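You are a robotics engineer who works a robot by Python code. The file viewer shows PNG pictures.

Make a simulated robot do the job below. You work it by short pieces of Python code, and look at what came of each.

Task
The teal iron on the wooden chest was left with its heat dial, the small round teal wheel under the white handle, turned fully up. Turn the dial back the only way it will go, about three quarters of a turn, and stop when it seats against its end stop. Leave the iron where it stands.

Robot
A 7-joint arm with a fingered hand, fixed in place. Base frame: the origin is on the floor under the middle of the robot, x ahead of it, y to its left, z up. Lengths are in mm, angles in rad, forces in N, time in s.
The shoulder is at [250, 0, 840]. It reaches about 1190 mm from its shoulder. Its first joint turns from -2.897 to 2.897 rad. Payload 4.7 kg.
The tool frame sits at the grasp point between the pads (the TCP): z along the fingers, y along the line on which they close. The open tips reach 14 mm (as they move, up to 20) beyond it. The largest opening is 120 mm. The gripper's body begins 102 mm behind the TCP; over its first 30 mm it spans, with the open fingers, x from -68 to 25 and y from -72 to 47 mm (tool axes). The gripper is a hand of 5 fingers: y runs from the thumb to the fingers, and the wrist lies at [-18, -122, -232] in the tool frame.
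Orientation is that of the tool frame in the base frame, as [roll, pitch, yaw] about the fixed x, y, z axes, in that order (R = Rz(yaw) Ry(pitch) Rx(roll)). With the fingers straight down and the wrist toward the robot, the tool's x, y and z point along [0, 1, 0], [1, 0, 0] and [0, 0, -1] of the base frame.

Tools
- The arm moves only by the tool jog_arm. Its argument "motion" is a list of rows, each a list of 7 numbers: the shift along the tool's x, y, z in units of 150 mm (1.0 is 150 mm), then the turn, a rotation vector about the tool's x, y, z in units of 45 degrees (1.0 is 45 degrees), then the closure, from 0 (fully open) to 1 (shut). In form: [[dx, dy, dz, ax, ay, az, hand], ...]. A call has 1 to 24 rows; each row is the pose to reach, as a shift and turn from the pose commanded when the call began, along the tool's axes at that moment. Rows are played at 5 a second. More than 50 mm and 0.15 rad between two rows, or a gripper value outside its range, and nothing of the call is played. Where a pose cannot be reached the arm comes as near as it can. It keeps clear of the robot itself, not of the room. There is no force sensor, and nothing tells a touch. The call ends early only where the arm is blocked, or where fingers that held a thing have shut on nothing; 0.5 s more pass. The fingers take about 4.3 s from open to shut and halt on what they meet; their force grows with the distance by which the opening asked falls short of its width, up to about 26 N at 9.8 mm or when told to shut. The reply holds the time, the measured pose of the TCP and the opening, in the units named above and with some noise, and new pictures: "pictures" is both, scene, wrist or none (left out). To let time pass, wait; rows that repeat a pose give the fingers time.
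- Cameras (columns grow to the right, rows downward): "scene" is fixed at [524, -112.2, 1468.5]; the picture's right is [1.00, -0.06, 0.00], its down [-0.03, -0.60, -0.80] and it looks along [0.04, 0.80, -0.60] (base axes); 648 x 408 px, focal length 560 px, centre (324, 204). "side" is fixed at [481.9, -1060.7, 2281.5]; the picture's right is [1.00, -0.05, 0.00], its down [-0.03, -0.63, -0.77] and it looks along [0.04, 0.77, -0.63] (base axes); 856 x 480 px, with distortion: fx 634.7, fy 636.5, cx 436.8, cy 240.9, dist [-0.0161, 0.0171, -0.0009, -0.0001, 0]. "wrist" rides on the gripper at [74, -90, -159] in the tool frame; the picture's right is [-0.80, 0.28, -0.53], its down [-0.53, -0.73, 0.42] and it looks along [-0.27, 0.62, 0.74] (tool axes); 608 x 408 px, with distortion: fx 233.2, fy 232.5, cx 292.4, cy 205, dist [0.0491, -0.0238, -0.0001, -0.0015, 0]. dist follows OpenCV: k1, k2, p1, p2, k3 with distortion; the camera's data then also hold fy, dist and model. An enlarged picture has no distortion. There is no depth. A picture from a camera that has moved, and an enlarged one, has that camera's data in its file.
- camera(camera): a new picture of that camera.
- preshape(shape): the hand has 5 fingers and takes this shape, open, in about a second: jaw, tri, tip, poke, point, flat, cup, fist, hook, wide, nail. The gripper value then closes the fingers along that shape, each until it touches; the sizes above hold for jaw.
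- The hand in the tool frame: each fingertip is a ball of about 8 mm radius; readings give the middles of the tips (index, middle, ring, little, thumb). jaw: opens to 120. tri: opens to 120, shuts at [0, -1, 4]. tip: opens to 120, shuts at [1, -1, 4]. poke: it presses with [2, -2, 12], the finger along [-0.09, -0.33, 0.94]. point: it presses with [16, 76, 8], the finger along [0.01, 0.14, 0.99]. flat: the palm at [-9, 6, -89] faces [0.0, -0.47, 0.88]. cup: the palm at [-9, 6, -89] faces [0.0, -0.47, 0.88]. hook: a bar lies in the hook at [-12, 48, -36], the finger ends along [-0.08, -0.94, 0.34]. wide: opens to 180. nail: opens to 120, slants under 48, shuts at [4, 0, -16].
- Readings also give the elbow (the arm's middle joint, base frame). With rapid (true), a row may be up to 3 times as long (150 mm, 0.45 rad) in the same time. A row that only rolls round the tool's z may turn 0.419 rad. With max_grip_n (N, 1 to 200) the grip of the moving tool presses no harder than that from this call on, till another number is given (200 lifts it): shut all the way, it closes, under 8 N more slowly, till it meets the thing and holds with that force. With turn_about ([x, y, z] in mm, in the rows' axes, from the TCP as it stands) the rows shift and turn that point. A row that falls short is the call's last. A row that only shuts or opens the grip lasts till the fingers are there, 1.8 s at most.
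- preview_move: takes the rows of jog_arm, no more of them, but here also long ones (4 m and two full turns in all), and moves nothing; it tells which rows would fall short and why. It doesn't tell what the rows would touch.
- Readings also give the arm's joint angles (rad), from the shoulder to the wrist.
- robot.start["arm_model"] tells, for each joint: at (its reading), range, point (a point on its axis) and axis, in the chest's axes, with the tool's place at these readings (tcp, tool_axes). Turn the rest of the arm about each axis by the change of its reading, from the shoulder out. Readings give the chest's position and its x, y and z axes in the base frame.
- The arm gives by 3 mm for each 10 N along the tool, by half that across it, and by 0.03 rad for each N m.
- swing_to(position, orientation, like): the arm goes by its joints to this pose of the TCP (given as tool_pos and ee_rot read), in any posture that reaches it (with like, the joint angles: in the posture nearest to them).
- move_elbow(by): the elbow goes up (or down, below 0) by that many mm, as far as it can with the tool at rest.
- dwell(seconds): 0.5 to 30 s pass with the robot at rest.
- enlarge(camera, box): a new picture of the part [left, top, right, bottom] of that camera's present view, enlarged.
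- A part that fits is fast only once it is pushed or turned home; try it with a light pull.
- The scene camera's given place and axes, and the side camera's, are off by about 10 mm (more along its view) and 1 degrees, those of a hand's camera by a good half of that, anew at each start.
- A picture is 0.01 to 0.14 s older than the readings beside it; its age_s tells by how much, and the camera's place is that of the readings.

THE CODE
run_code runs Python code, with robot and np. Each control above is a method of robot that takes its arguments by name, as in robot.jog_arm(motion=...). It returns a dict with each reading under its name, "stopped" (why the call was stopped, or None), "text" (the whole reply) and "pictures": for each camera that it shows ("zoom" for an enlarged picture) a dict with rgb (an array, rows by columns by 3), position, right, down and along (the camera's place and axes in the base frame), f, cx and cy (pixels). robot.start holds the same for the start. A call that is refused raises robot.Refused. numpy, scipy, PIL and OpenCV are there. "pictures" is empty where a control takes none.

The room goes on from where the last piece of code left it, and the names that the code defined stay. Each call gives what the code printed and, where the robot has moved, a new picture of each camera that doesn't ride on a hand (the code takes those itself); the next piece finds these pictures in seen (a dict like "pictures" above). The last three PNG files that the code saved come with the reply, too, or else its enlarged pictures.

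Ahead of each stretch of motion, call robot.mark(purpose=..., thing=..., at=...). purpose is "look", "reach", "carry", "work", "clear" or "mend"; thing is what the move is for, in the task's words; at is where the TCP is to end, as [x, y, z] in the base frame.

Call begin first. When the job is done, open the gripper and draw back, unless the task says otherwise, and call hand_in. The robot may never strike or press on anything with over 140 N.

Request:
begin()

```text
The code runs in /workdir/runs/start0.
time_s: 0.0
tool_pos: [282.9, 522.0, 994.6]
ee_rot: [-3.141, -0.001, 1.569]
gripper_width: 119.9
shape: jaw
fingertips: [[6.9, 68.3, 4.1], [-12.7, 67.2, 4.9], [-33.6, 69.6, 0.0], [-51.0, 67.3, -22.2], [0.8, -69.4, 3.3]]
joint angles: [-1.749, 0.009, 0.173, 1.695, -0.641, 1.433, 1.894]
elbow: [234.2, 83.9, 1316.4]
chest position: [250.3, -0.2, 839.7]
chest axes: [[1.0, -0.0002, -0.0001], [0.0002, 1.0, -0.0001], [0.0001, 0.0001, 1.0]]
at 0 s; pictures: scene, side
```

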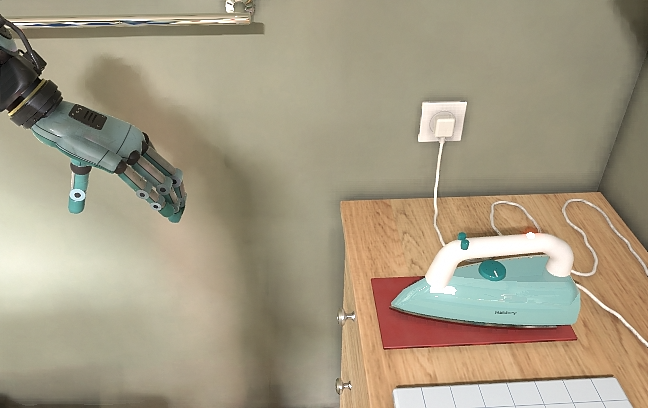

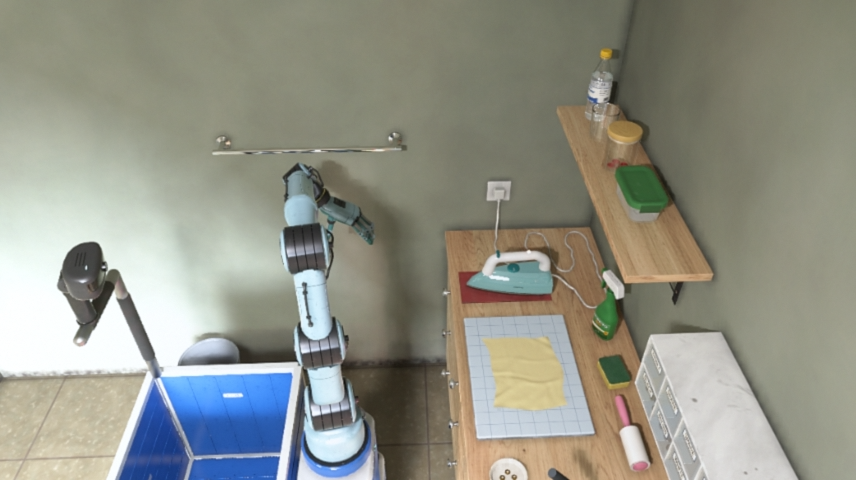

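```python
from PIL import Image
import json
print(robot.start.keys())
print(robot.start['arm_model'])
for k,v in robot.start['pictures'].items():
    print(k,{a:b for a,b in v.items() if a!='rgb'})
z1=robot.enlarge(camera='scene',box=[380,210,600,350])['pictures']['zoom']
z2=robot.enlarge(camera='scene',box=[440,235,548,303])['pictures']['zoom']
z3=robot.enlarge(camera='side',box=[450,232,592,312])['pictures']['zoom']
for i,z in enumerate([z1,z2,z3]):
    print({a:b for a,b in z.items() if a!='rgb'},z['rgb'].shape)
    Image.fromarray(z['rgb']).save(f'z{i}.png')
```

```text
dict_keys(['stopped', 'text', 'time_s', 'tool_pos', 'ee_rot', 'gripper_width', 'shape', 'fingertips', 'joint angles', 'elbow', 'chest position', 'chest axes', 'pictures', 'arm_model'])
{'at': [-1.74847, 0.0082, 0.17209, 1.69454, -0.64088, 1.43292, 1.89438], 'range': [[-2.86234, 2.86234], [-1.46608, 2.05949], [-0.45379, 1.65806], [0.03491, 2.56563], [-2.86234, 2.86234], [-2.00713, 2.00713], [-3.00197, 3.00197]], 'point': [[0.0, -0.1, -159.9], [-0.1, -0.1, 0.1], [-0.4, 1.8, 243.9], [-15.6, 86.0, 476.1], [-41.1, 228.5, 475.3], [-90.7, 504.6, 387.3], [-48.6, 504.6, 331.4]], 'axis': [[0.0001, 0.0001, -1.0], [-0.9843, -0.1767, -0.0001], [-0.9843, -0.1767, -0.0001], [-0.9843, -0.1767, -0.0001], [-0.1686, 0.9392, -0.2992], [-0.7573, -0.3177, -0.5706], [0.6017, 0.0, -0.7987]], 'slides': [False, False, False, False, False, False, False], 'tcp': [31.7, 522.5, 155.0], 'tool_axes': [[0.0002, 1.0, 0.0001], [1.0, -0.0002, -0.0001], [-0.0001, 0.0001, -1.0]]}
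scene {'position': array([ 524. , -112.2, 1468.5]), 'right': array([ 0.9984, -0.0559,  0.    ]), 'down': array([-0.0336, -0.5999, -0.7993]), 'along': array([ 0.0447,  0.7981, -0.6009]), 'f': 560.5, 'cx': 324.0, 'cy': 204.0, 'age_s': 0.061}
wrist {'position': array([ 191.2,  597.1, 1152.8]), 'right': array([ 0.2797, -0.8044,  0.524 ]), 'down': array([-0.7321, -0.5318, -0.4256]), 'along': array([ 0.6211, -0.2646, -0.7378]), 'f': 233.2, 'cx': 292.4, 'cy': 205.0, 'fy': 232.5, 'dist': array([ 0.0491, -0.0238, -0.0001, -0.0015,  0.    ]), 'model': 'radial', 'age_s': 0.05}
side {'position': array([  481.9, -1060.7,  2281.5]), 'right': array([ 0.999 , -0.0452,  0.    ]), 'down': array([-0.0287, -0.6337, -0.773 ]), 'along': array([ 0.035 ,  0.7722, -0.6344]), 'f': 634.7, 'cx': 436.8, 'cy': 240.9, 'fy': 636.5, 'dist': array([-0.0161,  0.0171, -0.0009, -0.0001,  0.    ]), 'model': 'radial', 'age_s': 0.034}
{'position': array([ 524. , -112.2, 1468.5]), 'right': array([ 0.9984, -0.0559,  0.    ]), 'down': array([-0.0336, -0.5999, -0.7993]), 'along': array([ 0.0447,  0.7981, -0.6009]), 'f': 1633.4, 'cx': -159.8, 'cy': -17.5, 'age_s': 0.061} (408, 648, 3)
{'position': array([ 524. , -112.2, 1468.5]), 'right': array([ 0.9984, -0.0559,  0.    ]), 'down': array([-0.0336, -0.5999, -0.7993]), 'along': array([ 0.0447,  0.7981, -0.6009]), 'f': 3362.9, 'cx': -696.0, 'cy': -186.0, 'age_s': 0.061} (408, 648, 3)
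{'position': array([  481.9, -1060.7,  2281.5]), 'right': array([ 0.999 , -0.0452,  0.    ]), 'down': array([-0.0287, -0.6337, -0.773 ]), 'along': array([ 0.035 ,  0.7722, -0.6344]), 'f': 3804.8, 'cx': -77.4, 'cy': 53.2, 'age_s': 0.034} (479, 856, 3)
at 0 s; pictures: z0.png, z1.png, z2.png
```

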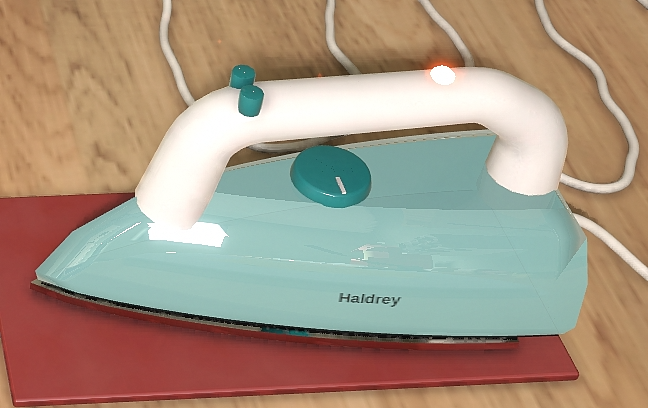

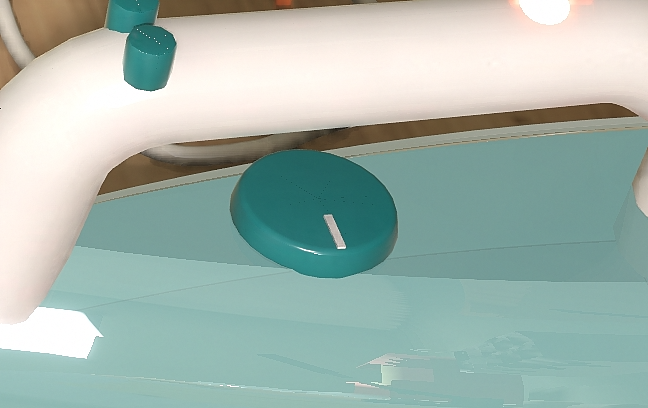

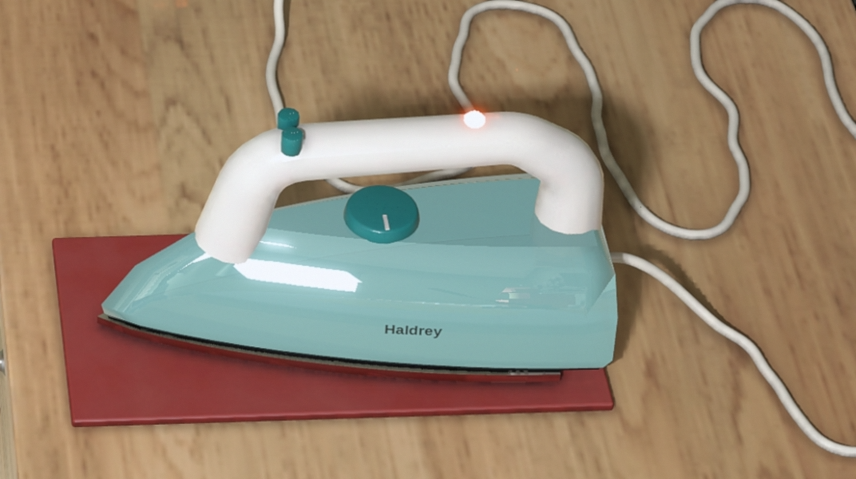

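```python
import cv2
from scipy.spatial.transform import Rotation as Rot
np.set_printoptions(precision=3,suppress=True,linewidth=160)
def ray(c,u,v):
    fx=c['f'];fy=c.get('fy',fx)
    if c.get('dist') is not None:
        K=np.array([[fx,0,c['cx']],[0,fy,c['cy']],[0,0,1]])
        x,y=cv2.undistortPoints(np.array([[[u,v]]],float),K,np.array(c['dist'],float))[0,0]
    else:
        x=(u-c['cx'])/fx;y=(v-c['cy'])/fy
    d=np.array(c['right'])*x+np.array(c['down'])*y+np.array(c['along'])
    return np.array(c['position'],float),d/np.linalg.norm(d)
def proj(c,P):
    P=np.atleast_2d(P)-c['position']
    Q=np.stack([P@c['right'],P@c['down'],P@c['along']],1)
    fx=c['f'];fy=c.get('fy',fx)
    K=np.array([[fx,0,c['cx']],[0,fy,c['cy']],[0,0,1]])
    return cv2.projectPoints(Q,np.zeros(3),np.zeros(3),K,np.array(c.get('dist',np.zeros(5)),float))[0][:,0]
def tri(rs):
    A=np.zeros((3,3));b=np.zeros(3)
    for o,d in rs:
        M=np.eye(3)-np.outer(d,d);A+=M;b+=M@o
    P=np.linalg.solve(A,b)
    return P,[float(np.linalg.norm(np.cross(P-o,d))) for o,d in rs]
def onz(c,u,v,z):
    o,d=ray(c,u,v);return o+d*(z-o[2])/d[2]
pts={'lamp':((442,74),(474,119)),'btn1':((251,92),(291,134)),'btn2':((242,71),(288,114)),'markout':((343,193),(387,229)),'markin':((338,178),(385,215)),'matFR':((578,377),(612,406)),'matFL':((12,404),(73,424)),'tip':((32,283),(99,317))}
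for k,(a,b) in pts.items():
    print(k,tri([ray(z1,*a),ray(z3,*b)]))
w=robot.camera(camera='wrist')['pictures']['wrist']
w0=w
Image.fromarray(w['rgb']).resize((1216,816),Image.LANCZOS).save('w.png')
zz=robot.enlarge(camera='scene',box=[0,60,260,240])['pictures']['zoom']
Image.fromarray(zz['rgb']).save('h.png')
zz2=robot.enlarge(camera='side',box=[400,150,856,480])['pictures']['zoom']
Image.fromarray(zz2['rgb']).save('h2.png')
```

```text
lamp (array([846.448, 472.939, 962.888]), [1.7112356083033333, 1.7112356083032072])
btn1 (array([743.788, 445.53 , 979.902]), [1.611819823312659, 1.6118198233125682])
btn2 (array([744.698, 464.247, 977.244]), [2.0224798182813157, 2.022479818281397])
markout (array([799.724, 445.849, 911.331]), [0.8319158110127163, 0.831915811012879])
markin (array([799.787, 455.044, 912.871]), [1.071499392982592, 1.0714993929824617])
matFR (array([925.202, 404.519, 814.865]), [0.23115178024214283, 0.23115178024237085])
matFL (array([631.147, 384.972, 836.135]), [3.580387693094184, 3.580387693094252])
tip (array([645.796, 426.301, 874.862]), [2.2374392289007115, 2.2374392289005955])
at 0 s; pictures: w.png, h.png, h2.png
```

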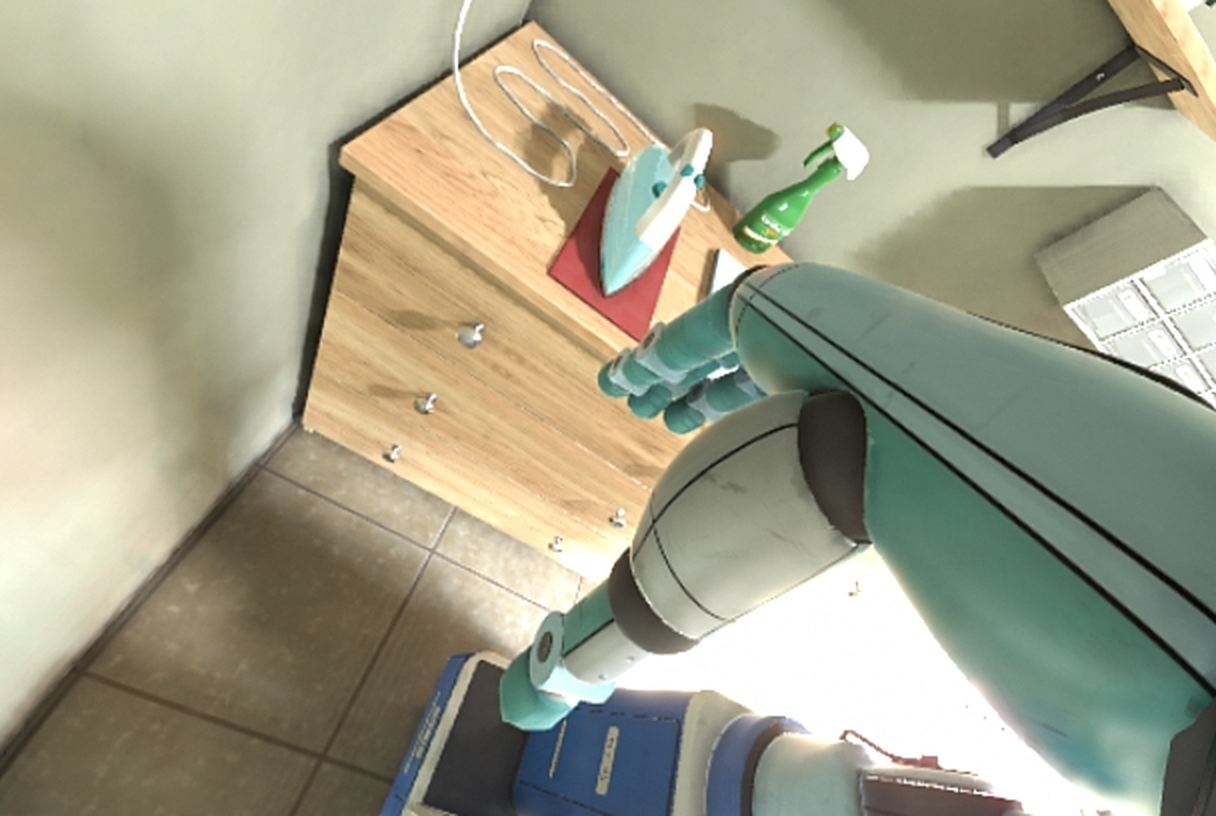

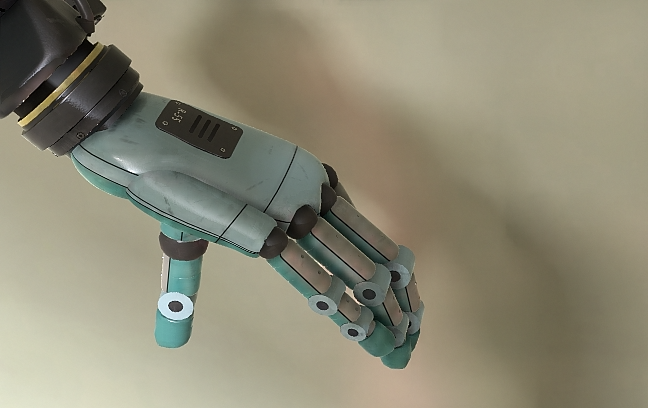

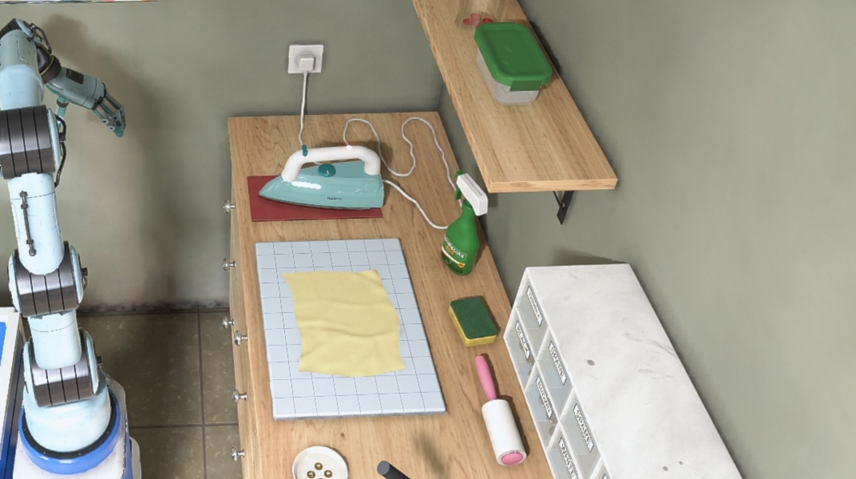

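```python
zw=robot.enlarge(camera='wrist',box=[230,55,410,175])['pictures']['zoom']
print({a:b for a,b in zw.items() if a!='rgb'},zw['rgb'].shape)
def up(c,name,s=2):
    im=Image.fromarray(c['rgb']);im.resize((int(im.width*s),int(im.height*s)),Image.LANCZOS).save(name)
up(zw,'zw.png')
zw2=robot.enlarge(camera='wrist',box=[280,60,382,128])['pictures']['zoom']
up(zw2,'zw2.png')
up(z1,'z1.png')
```

```text
{'position': array([ 191.2,  597.1, 1152.8]), 'right': array([ 0.28 , -0.804,  0.524]), 'down': array([-0.732, -0.532, -0.426]), 'along': array([ 0.621, -0.265, -0.738]), 'f': 794.1, 'cx': 211.1, 'cy': 507.3, 'age_s': 0.05} (410, 608, 3)
at 0 s; pictures: zw.png, zw2.png, z1.png
```

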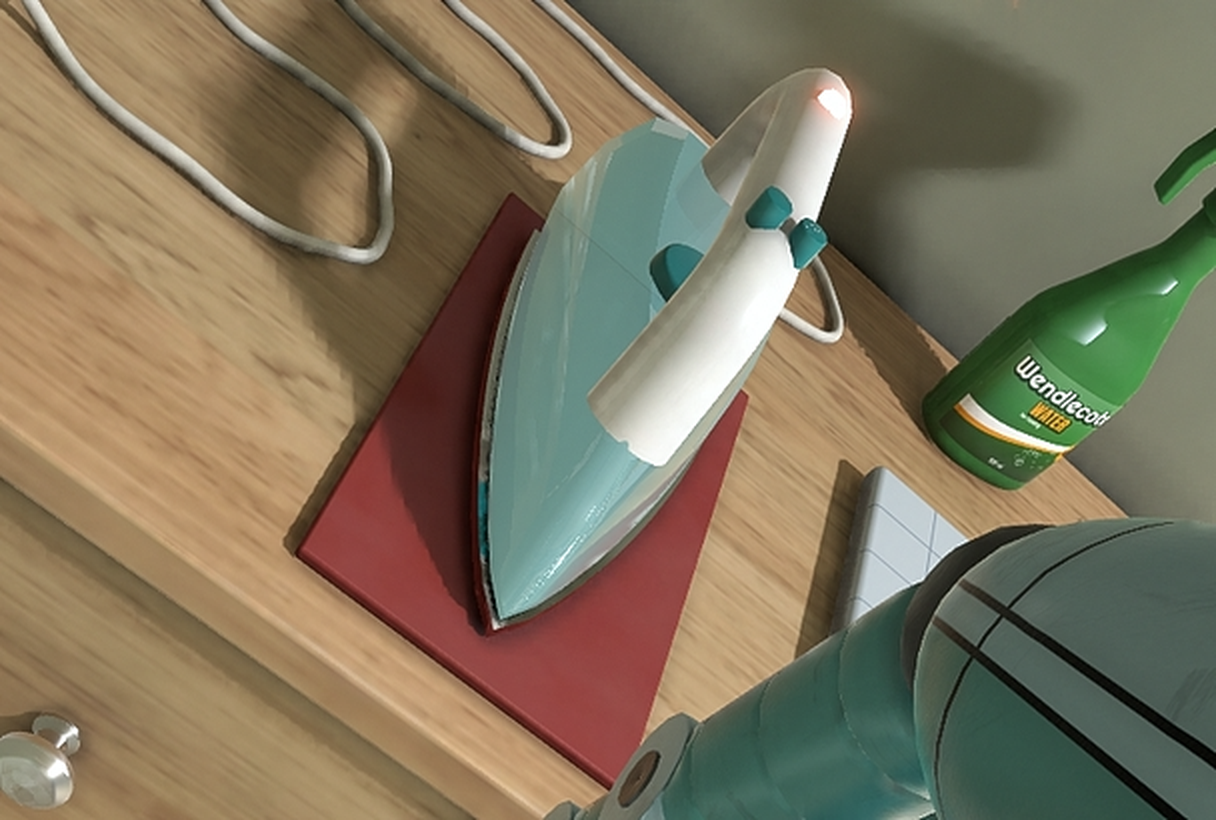

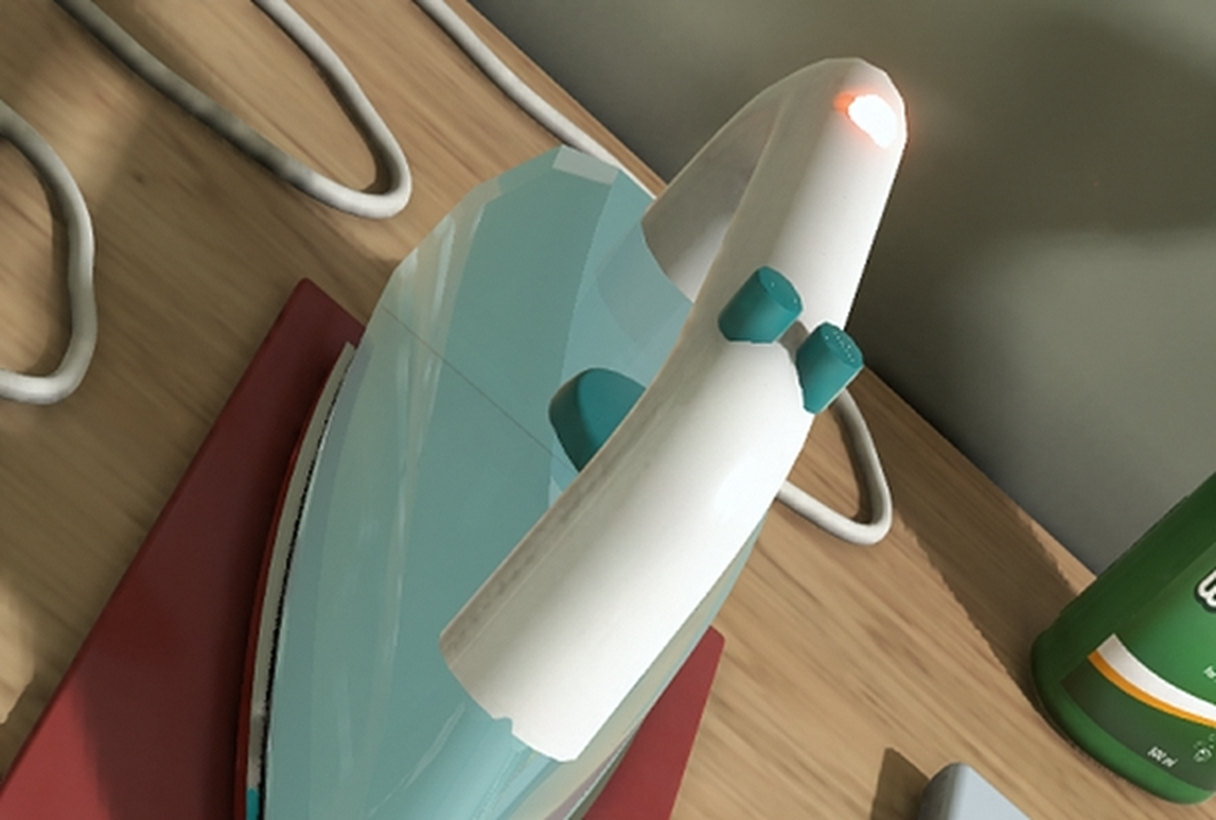

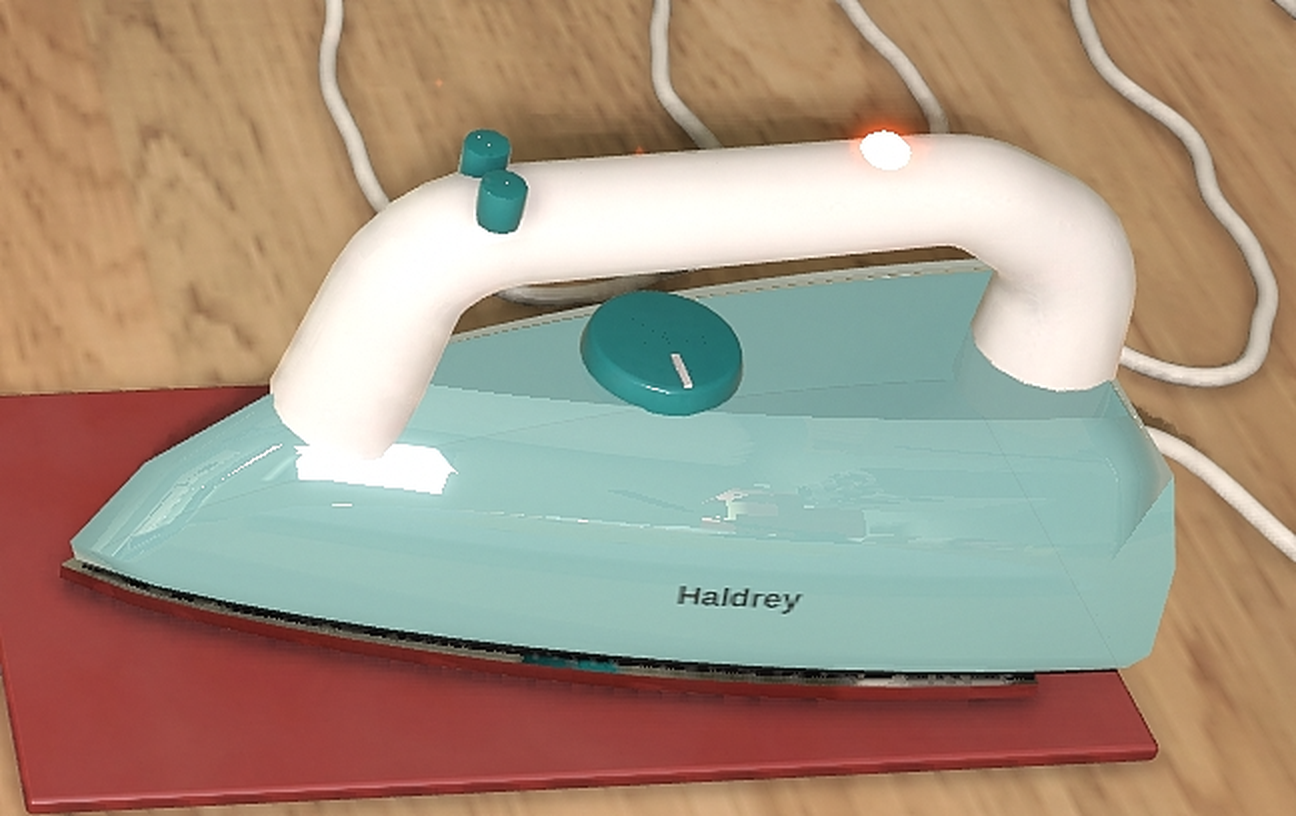

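```python
za=robot.enlarge(camera='scene',box=[324,180,648,408])['pictures']['zoom']
zb=robot.enlarge(camera='side',box=[425,215,645,345])['pictures']['zoom']
zc=robot.enlarge(camera='wrist',box=[150,0,450,230])['pictures']['zoom']
for n,z in zip('abc',[za,zb,zc]):
    print(z['rgb'].shape); up(z,f'z{n}.png')
```

```text
(408, 648, 3)
(479, 856, 3)
(410, 608, 3)
at 0 s; pictures: za.png, zb.png, zc.png
```

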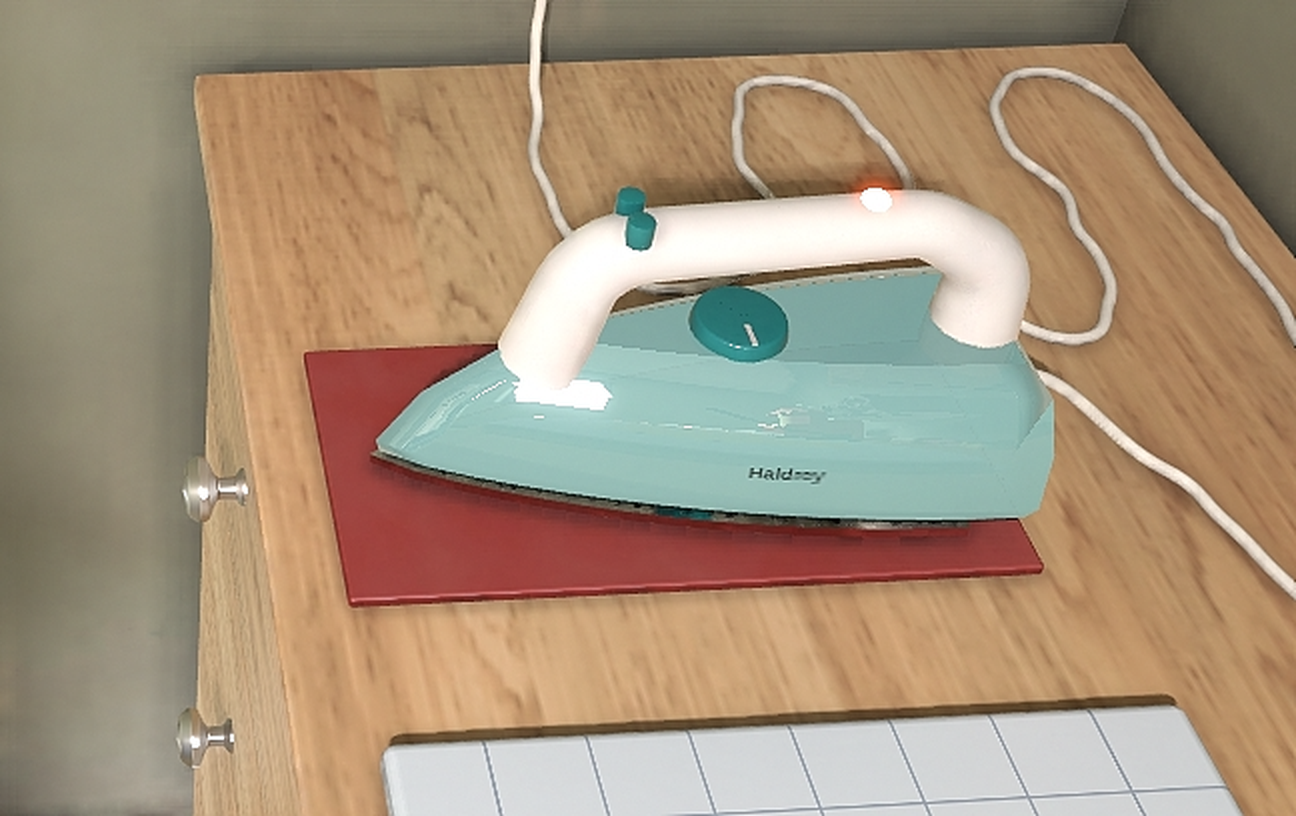

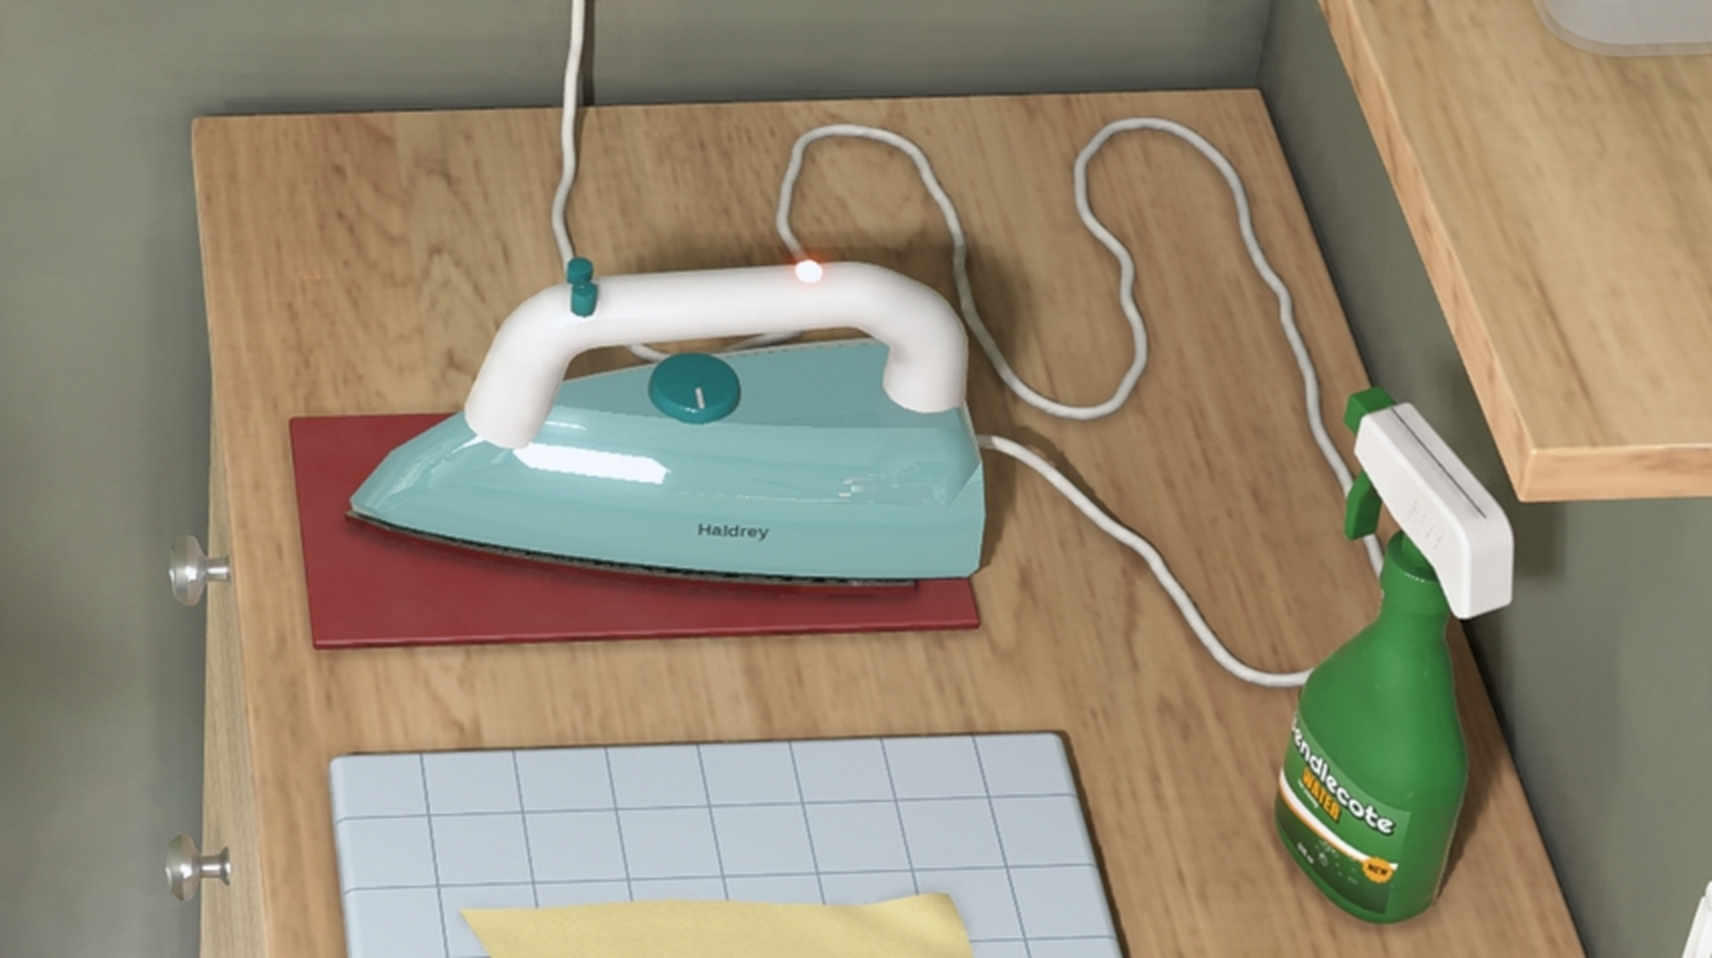

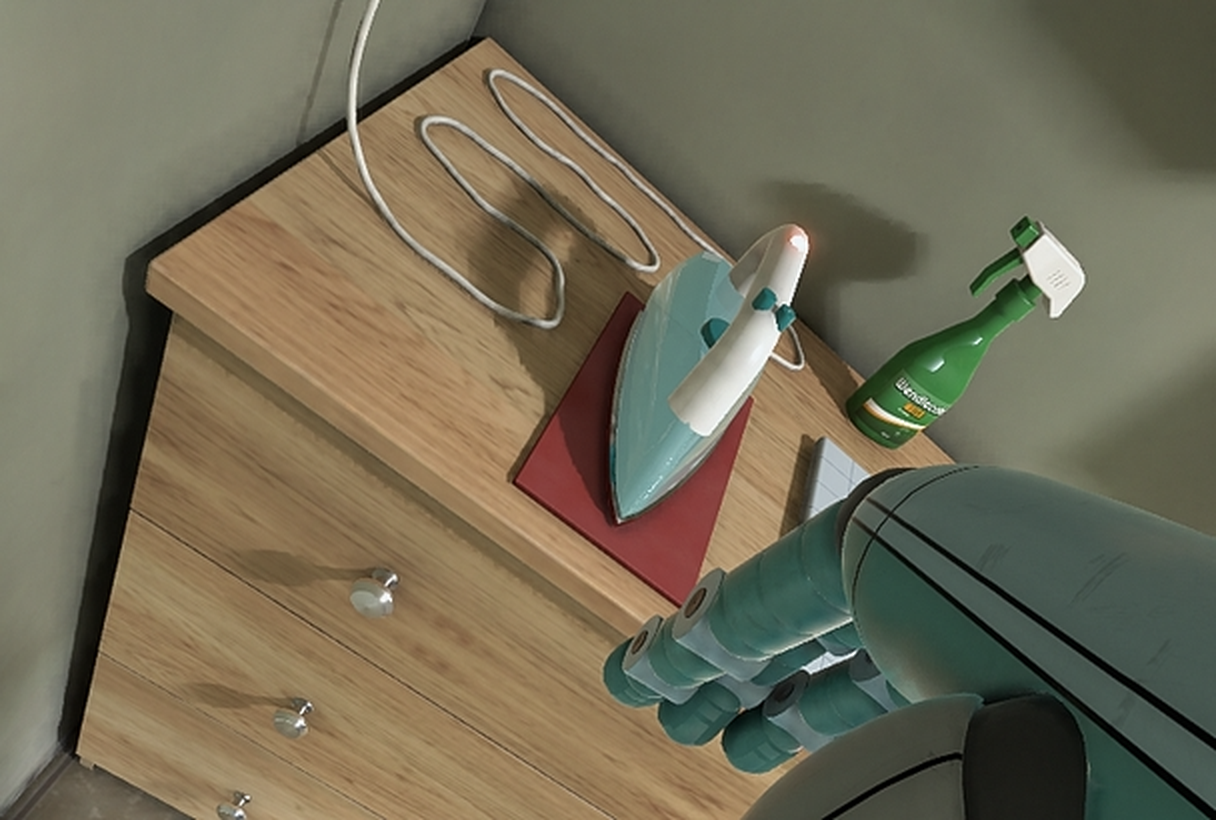

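```python
st=robot.start
def Rm(r): return Rot.from_euler('xyz',r['ee_rot']).as_matrix()
def tipsW(r): return np.array(r['tool_pos'])+np.array(r['fingertips'])@Rm(r).T
ha=robot.enlarge(camera='scene',box=[55,140,205,235])['pictures']['zoom']
hb=robot.enlarge(camera='side',box=[285,180,428,260])['pictures']['zoom']
hc=robot.enlarge(camera='wrist',box=[150,160,470,375])['pictures']['zoom']
def draw(c,name,P=(),rad=8,s=2,lines=()):
    im=cv2.resize(c['rgb'],None,fx=s,fy=s,interpolation=cv2.INTER_CUBIC).copy()
    for p in P:
        u,v=proj(c,p)[0]; d=(p-c['position'])@c['along']
        cv2.circle(im,(int(u*s),int(v*s)),int(abs(rad*c['f']/d*s)),(255,0,0),1,cv2.LINE_AA)
    for L in lines:
        uv=proj(c,L)*s
        cv2.polylines(im,[(uv*16).astype(np.int32)],False,(255,255,0),1,cv2.LINE_AA,4)
    Image.fromarray(im).save(name)
for n,z in zip('abc',[ha,hb,hc]):
    draw(z,f'h{n}.png',tipsW(st)); print(proj(z,tipsW(st))*2)
```

```text
[[1046.52   570.328]
 [1021.445  647.973]
 [1010.56   705.021]
 [ 952.819  663.266]
 [ 181.202  616.555]]
[[1064.584  707.22 ]
 [1058.213  756.076]
 [1063.479  791.932]
 [1047.113  769.655]
 [ 547.869  733.219]]
[[596.345 129.148]
 [650.931 173.153]
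 [722.764 199.929]
 [829.766 207.298]
 [430.544 714.985]]
at 0 s; pictures: ha.png, hb.png, hc.png
```

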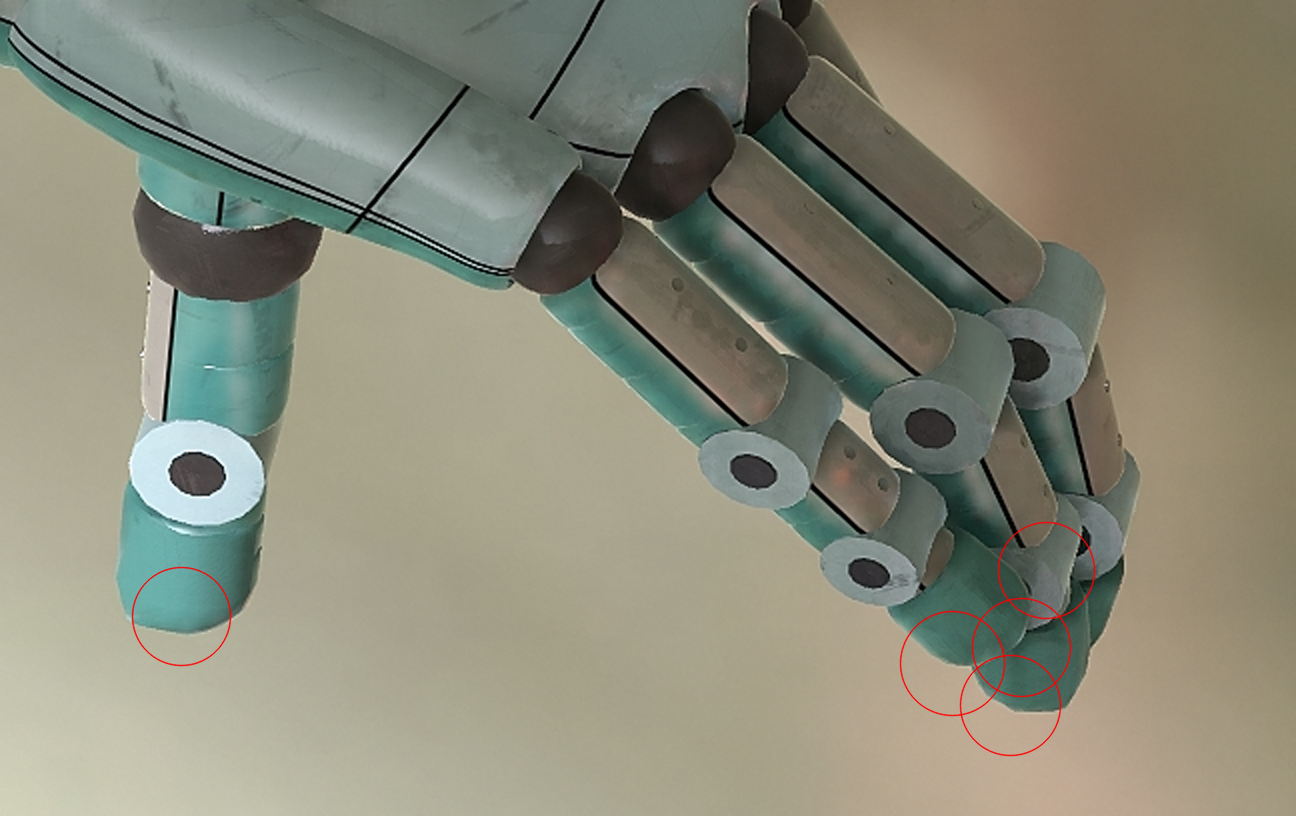

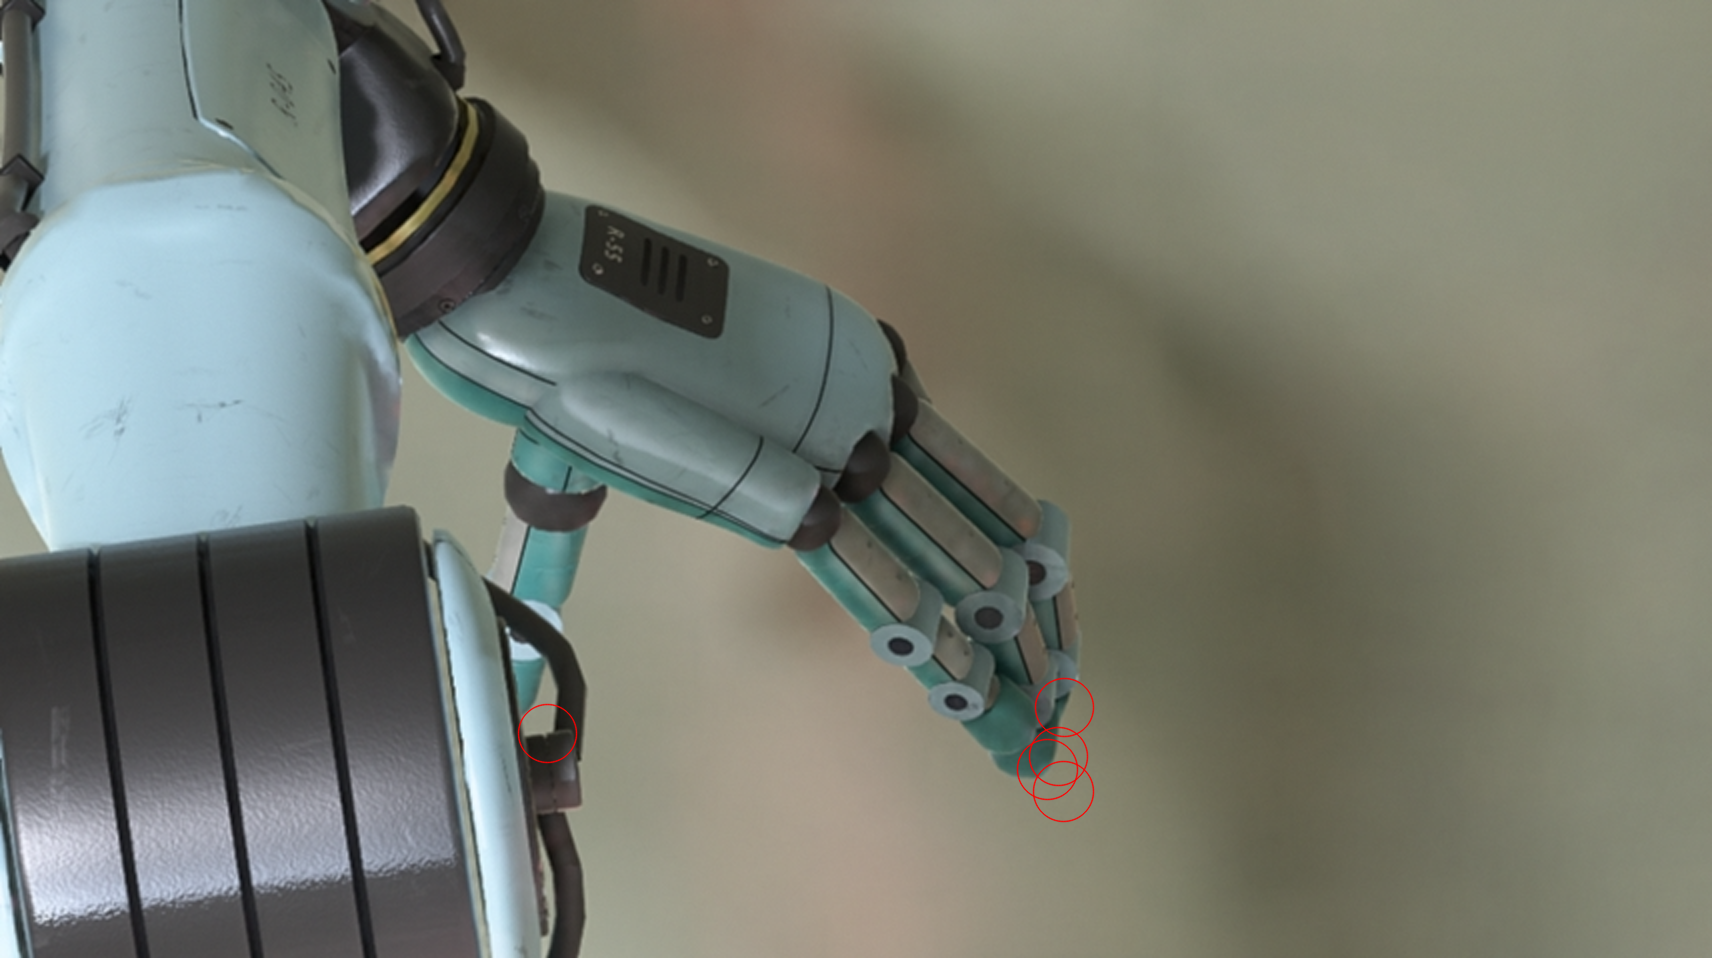

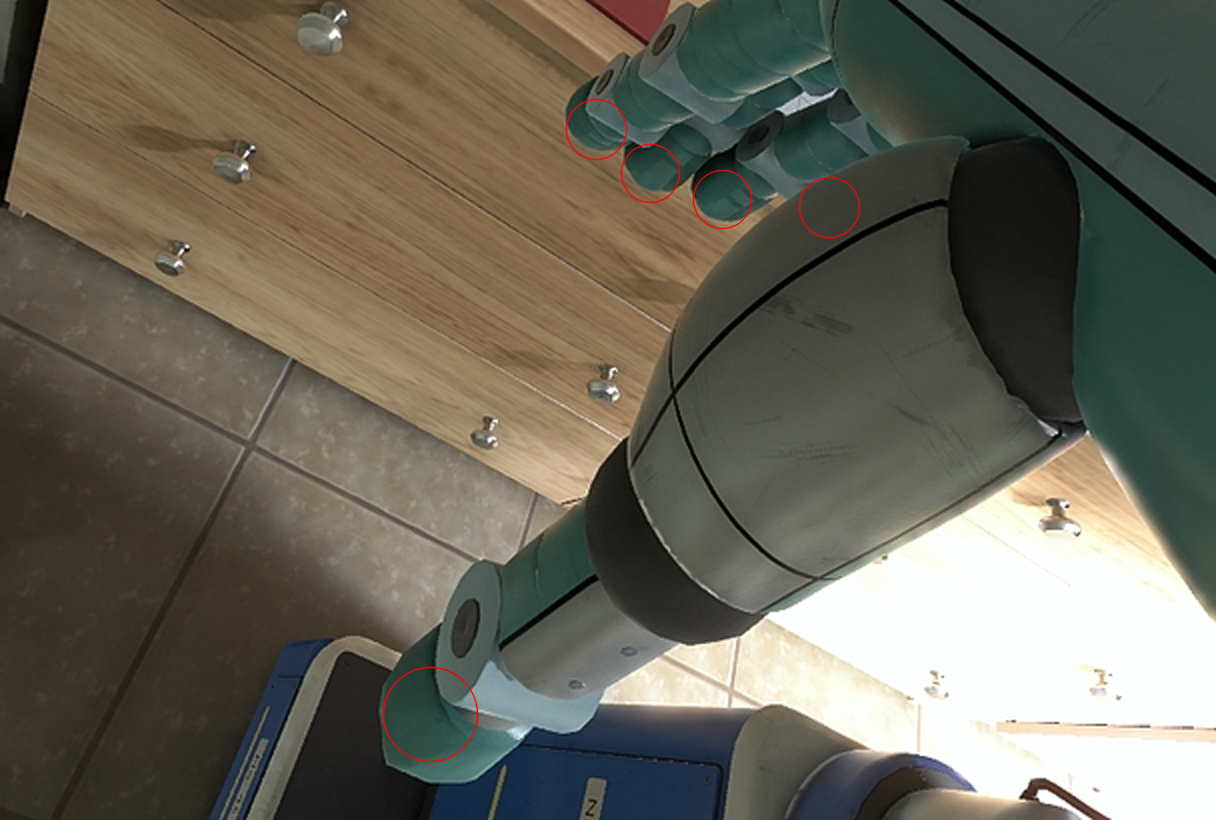

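```python
from scipy.optimize import least_squares
obs=[] # (cam name, picture, reading, point name, u, v, sigma px)
def add(name,c,r,d,s=2,sig=1.0):
    for k,(u,v) in d.items(): obs.append((name,c,r,k,u/s,v/s,sig))
add('scene',za,None,dict(cBL=(197,76),cBR=(1126,44),mBL=(304,353),mFL=(351,600),mFR=(1043,567),k1=(198,489),k2=(191,737)))
add('scene',z1,None,dict(b2=(485,141),b1=(503,183),lamp=(886,149),tip=(62,565)))
add('scene',z2,None,dict(mo=(342,248),mi=(327.5,215)),s=1)
add('side',z3,None,dict(mo=(387,229.5),mi=(385,215)),s=1)
add('side',zb,None,dict(cBL=(194,118),cBR=(1259,89),mBL=(290,420),mFL=(315,643),mFR=(980,623),lamp=(808,271),b2=(579,264),b1=(584,290),k1=(186,570),k2=(182,867),tip=(347,513)))
add('wrist',zc,st,dict(cBL=(149,263),cBR=(487,37),mBL=(515,481),k1=(372,597),k2=(291,722)))
add('wrist',zw,st,dict(tip=(493,628),mBL=(299,552)))
add('wrist',zw2,st,dict(b2=(780,288),b1=(842,345),lamp=(870,118),mFR=(722,634)),sig=1.5)
add('scene',ha,None,dict(j1=(753,470),j2=(868,572),j3=(930,428),j4=(1027,359)))
add('side',hb,None,dict(j1=(901,647),j2=(955,702),j3=(988,617),j4=(1034,572)))
known={f't{i}':p for i,p in enumerate(tipsW(st))}
add('scene',ha,None,dict(t4=(187,578),t3=(975,612),t2=(1035,660)),sig=5)
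add('side',hb,None,dict(t3=(1005,722),t2=(1025,745)),sig=4)
add('wrist',hc,st,dict(t0=(596,118),t1=(652,165),t2=(722,192)),sig=3)
add('wrist',hc,st,dict(t4=(438,722)),sig=5)
def corr(name,c,r=None,X=None):
    x=(CX if X is None else X)[name]
    dR=Rot.from_rotvec(x[3:]).as_matrix();dp=x[:3]
    B=np.stack([c['right'],c['down'],c['along']],1)
    U,_,Vt=np.linalg.svd(B);B=U@Vt
    B2=B@dR
    o=dict(c);o['position']=np.array(c['position'])+B@dp
    o['right'],o['down'],o['along']=B2.T
    return o
def pproj(c,P):
    Q=P-c['position'];z=Q@c['along']
    return np.array([c['cx']+c['f']*(Q@c['right'])/z,c['cy']+c['f']*(Q@c['down'])/z])
cams=['scene','side','wrist']
def BA():
    names=sorted({o[3] for o in obs}-set(known))
    P0=[tri([ray(o[1],o[4],o[5]) for o in obs if o[3]==n])[0] for n in names]
    def unpack(x):
        X={n:x[6*i:6*i+6] for i,n in enumerate(cams)}
        P={n:x[18+3*i:21+3*i] for i,n in enumerate(names)};P.update(known);return X,P
    def res(x):
        X,P=unpack(x);r=[]
        for name,c,rd,k,u,v,s in obs:
            r+=list((pproj(corr(name,c,rd,X),P[k])-[u,v])/s)
        for n in cams:
            k=0.6 if n=='wrist' else 1
            r+=list(X[n][:3]/np.array([7,7,12])/k)+list(X[n][3:]/0.012/k)
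        r+=[(P['cBL'][2]-P['cBR'][2])/1,(P['mBL'][2]-P['mFL'][2])/1,(P['mBL'][2]-P['mFR'][2])/1,(P['mBL'][2]-P['cBL'][2]-4)/2]
        r+=list((P['k1']-P['k2'])[:2]/1.5)
        return np.array(r)
    s=least_squares(res,np.r_[np.zeros(18),np.ravel(P0)],x_scale=np.r_[np.tile([1,1,1,.001,.001,.001],3),np.ones(3*len(names))],loss='soft_l1')
    X,P=unpack(s.x)
    return X,P,s
CX,PP,s=BA()
print(CX);print(s.cost)
for k,v in PP.items():print(k,v)
print(np.round(s.fun,1))
```

```text
{'scene': array([-6.773, 12.335, -3.063,  0.007,  0.006,  0.   ]), 'side': array([ 0.131,  2.988,  9.918, -0.004,  0.005, -0.002]), 'wrist': array([-0.577, -0.071, -0.326, -0.009,  0.001, -0.005])}
8.613237828208105
b1 [761.077 486.054 932.45 ]
b2 [760.796 502.442 932.683]
cBL [610.54  804.446 778.507]
cBR [1159.957  805.127  778.369]
j1 [ 325.752  461.713 1051.036]
j2 [ 337.832  465.54  1029.136]
j3 [ 346.593  482.094 1043.487]
j4 [ 357.662  502.457 1041.762]
k1 [596.778 602.935 654.461]
k2 [597.116 602.969 438.109]
lamp [861.839 494.877 931.579]
mBL [641.764 568.379 784.175]
mFL [642.48  420.831 784.196]
mFR [941.675 420.87  784.402]
mi [816.998 487.851 869.651]
mo [815.919 473.719 871.733]
tip [662.097 494.705 792.664]
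t0 [351.21  528.781 990.466]
t1 [350.074 509.184 989.647]
t2 [352.44  488.275 994.525]
t3 [ 350.121  470.857 1016.709]
t4 [213.5   522.928 991.342]
[-0.1 -0.4 -0.  -0.2 -0.   0.6 -0.2  0.1  0.4  0.   0.2 -0.2  0.   0.  -0.   0.1 -0.   0.4 -0.3  0.1  0.3 -0.3  0.  -0.1  0.  -0.  -0.   0.1 -0.   0.1  0.
 -0.1 -0.   0.2 -0.2  0.   0.3 -0.  -0.1 -0.4  0.4  0.1 -0.1  0.2 -0.  -0.5  0.3 -0.2  0.1 -0.2 -0.4  0.4  0.1  0.2  0.2 -0.2 -0.2  0.2 -0.1  1.  -0.   0.6
 -0.   0.1  0.1 -0.6  0.  -0.3  0.  -0.2  0.1 -0.1 -0.3  0.5 -0.1  0.2 -0.   0.1  0.  -0.1  0.1 -0.1  0.1 -0.3  0.  -0.1 -0.1  0.2 -0.1  0.2  0.8 -0.5 -0.4
  0.2 -0.8 -0.1  0.2  0.3 -0.2  0.3  0.3  0.6 -0.   0.1  0.2  0.1 -0.7 -1.9 -1.   1.8 -0.3  0.5  0.5  0.   0.   0.4  0.8 -0.4  0.4 -0.2 -0.1 -0.  -0.  -1.3
  0.2 -0.7  0.1 -0.  -0.2  0.8 -0.2 -0. ]
at 0 s; pictures: none, as the robot has not moved
```

```python
S1=corr('scene',z1);S2=corr('scene',z2);D3=corr('side',z3);W2=corr('wrist',zw2)
def ony(c,u,v,y):
    o,d=ray(c,u,v);return o+d*(y-o[1])/d[1]
# handle centre line (mid of silhouettes) in z1 2x
for uv in [(335,420),(385,300),(440,235),(520,222),(650,213),(800,198),(950,190),(1030,215),(1062,275),(1048,350)]:
    print(uv,ony(S1,uv[0]/2,uv[1]/2,494.6))
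a=ray(S1,400,143/2);b=ray(S1,404,256/2)
print('handle dia',np.linalg.norm(a[1]-b[1])*np.linalg.norm(ony(S1,400,99,494.6)-a[0]))
zd=robot.enlarge(camera='scene',box=[468,255,516,285])['pictures']['zoom']
zs=robot.enlarge(camera='side',box=[492,255,535,279])['pictures']['zoom']
print(zd['f'],zs['f'])
up(zd,'zd.png');up(zs,'zs.png',1.5)
```

```text
(335, 420) [731.616 494.6   844.042]
(385, 300) [739.428 494.6   886.798]
(440, 235) [750.755 494.6   908.581]
(520, 222) [770.969 494.6   911.965]
(650, 213) [804.471 494.6   913.336]
(800, 198) [842.884 494.6   916.489]
(950, 190) [881.876 494.6   917.269]
(1030, 215) [905.289 494.6   907.662]
(1062, 275) [919.358 494.6   886.199]
(1048, 350) [922.587 494.6   859.196]
handle dia 28.811004193785106
7566.6 9841.7
at 0 s; pictures: zd.png, zs.png
```

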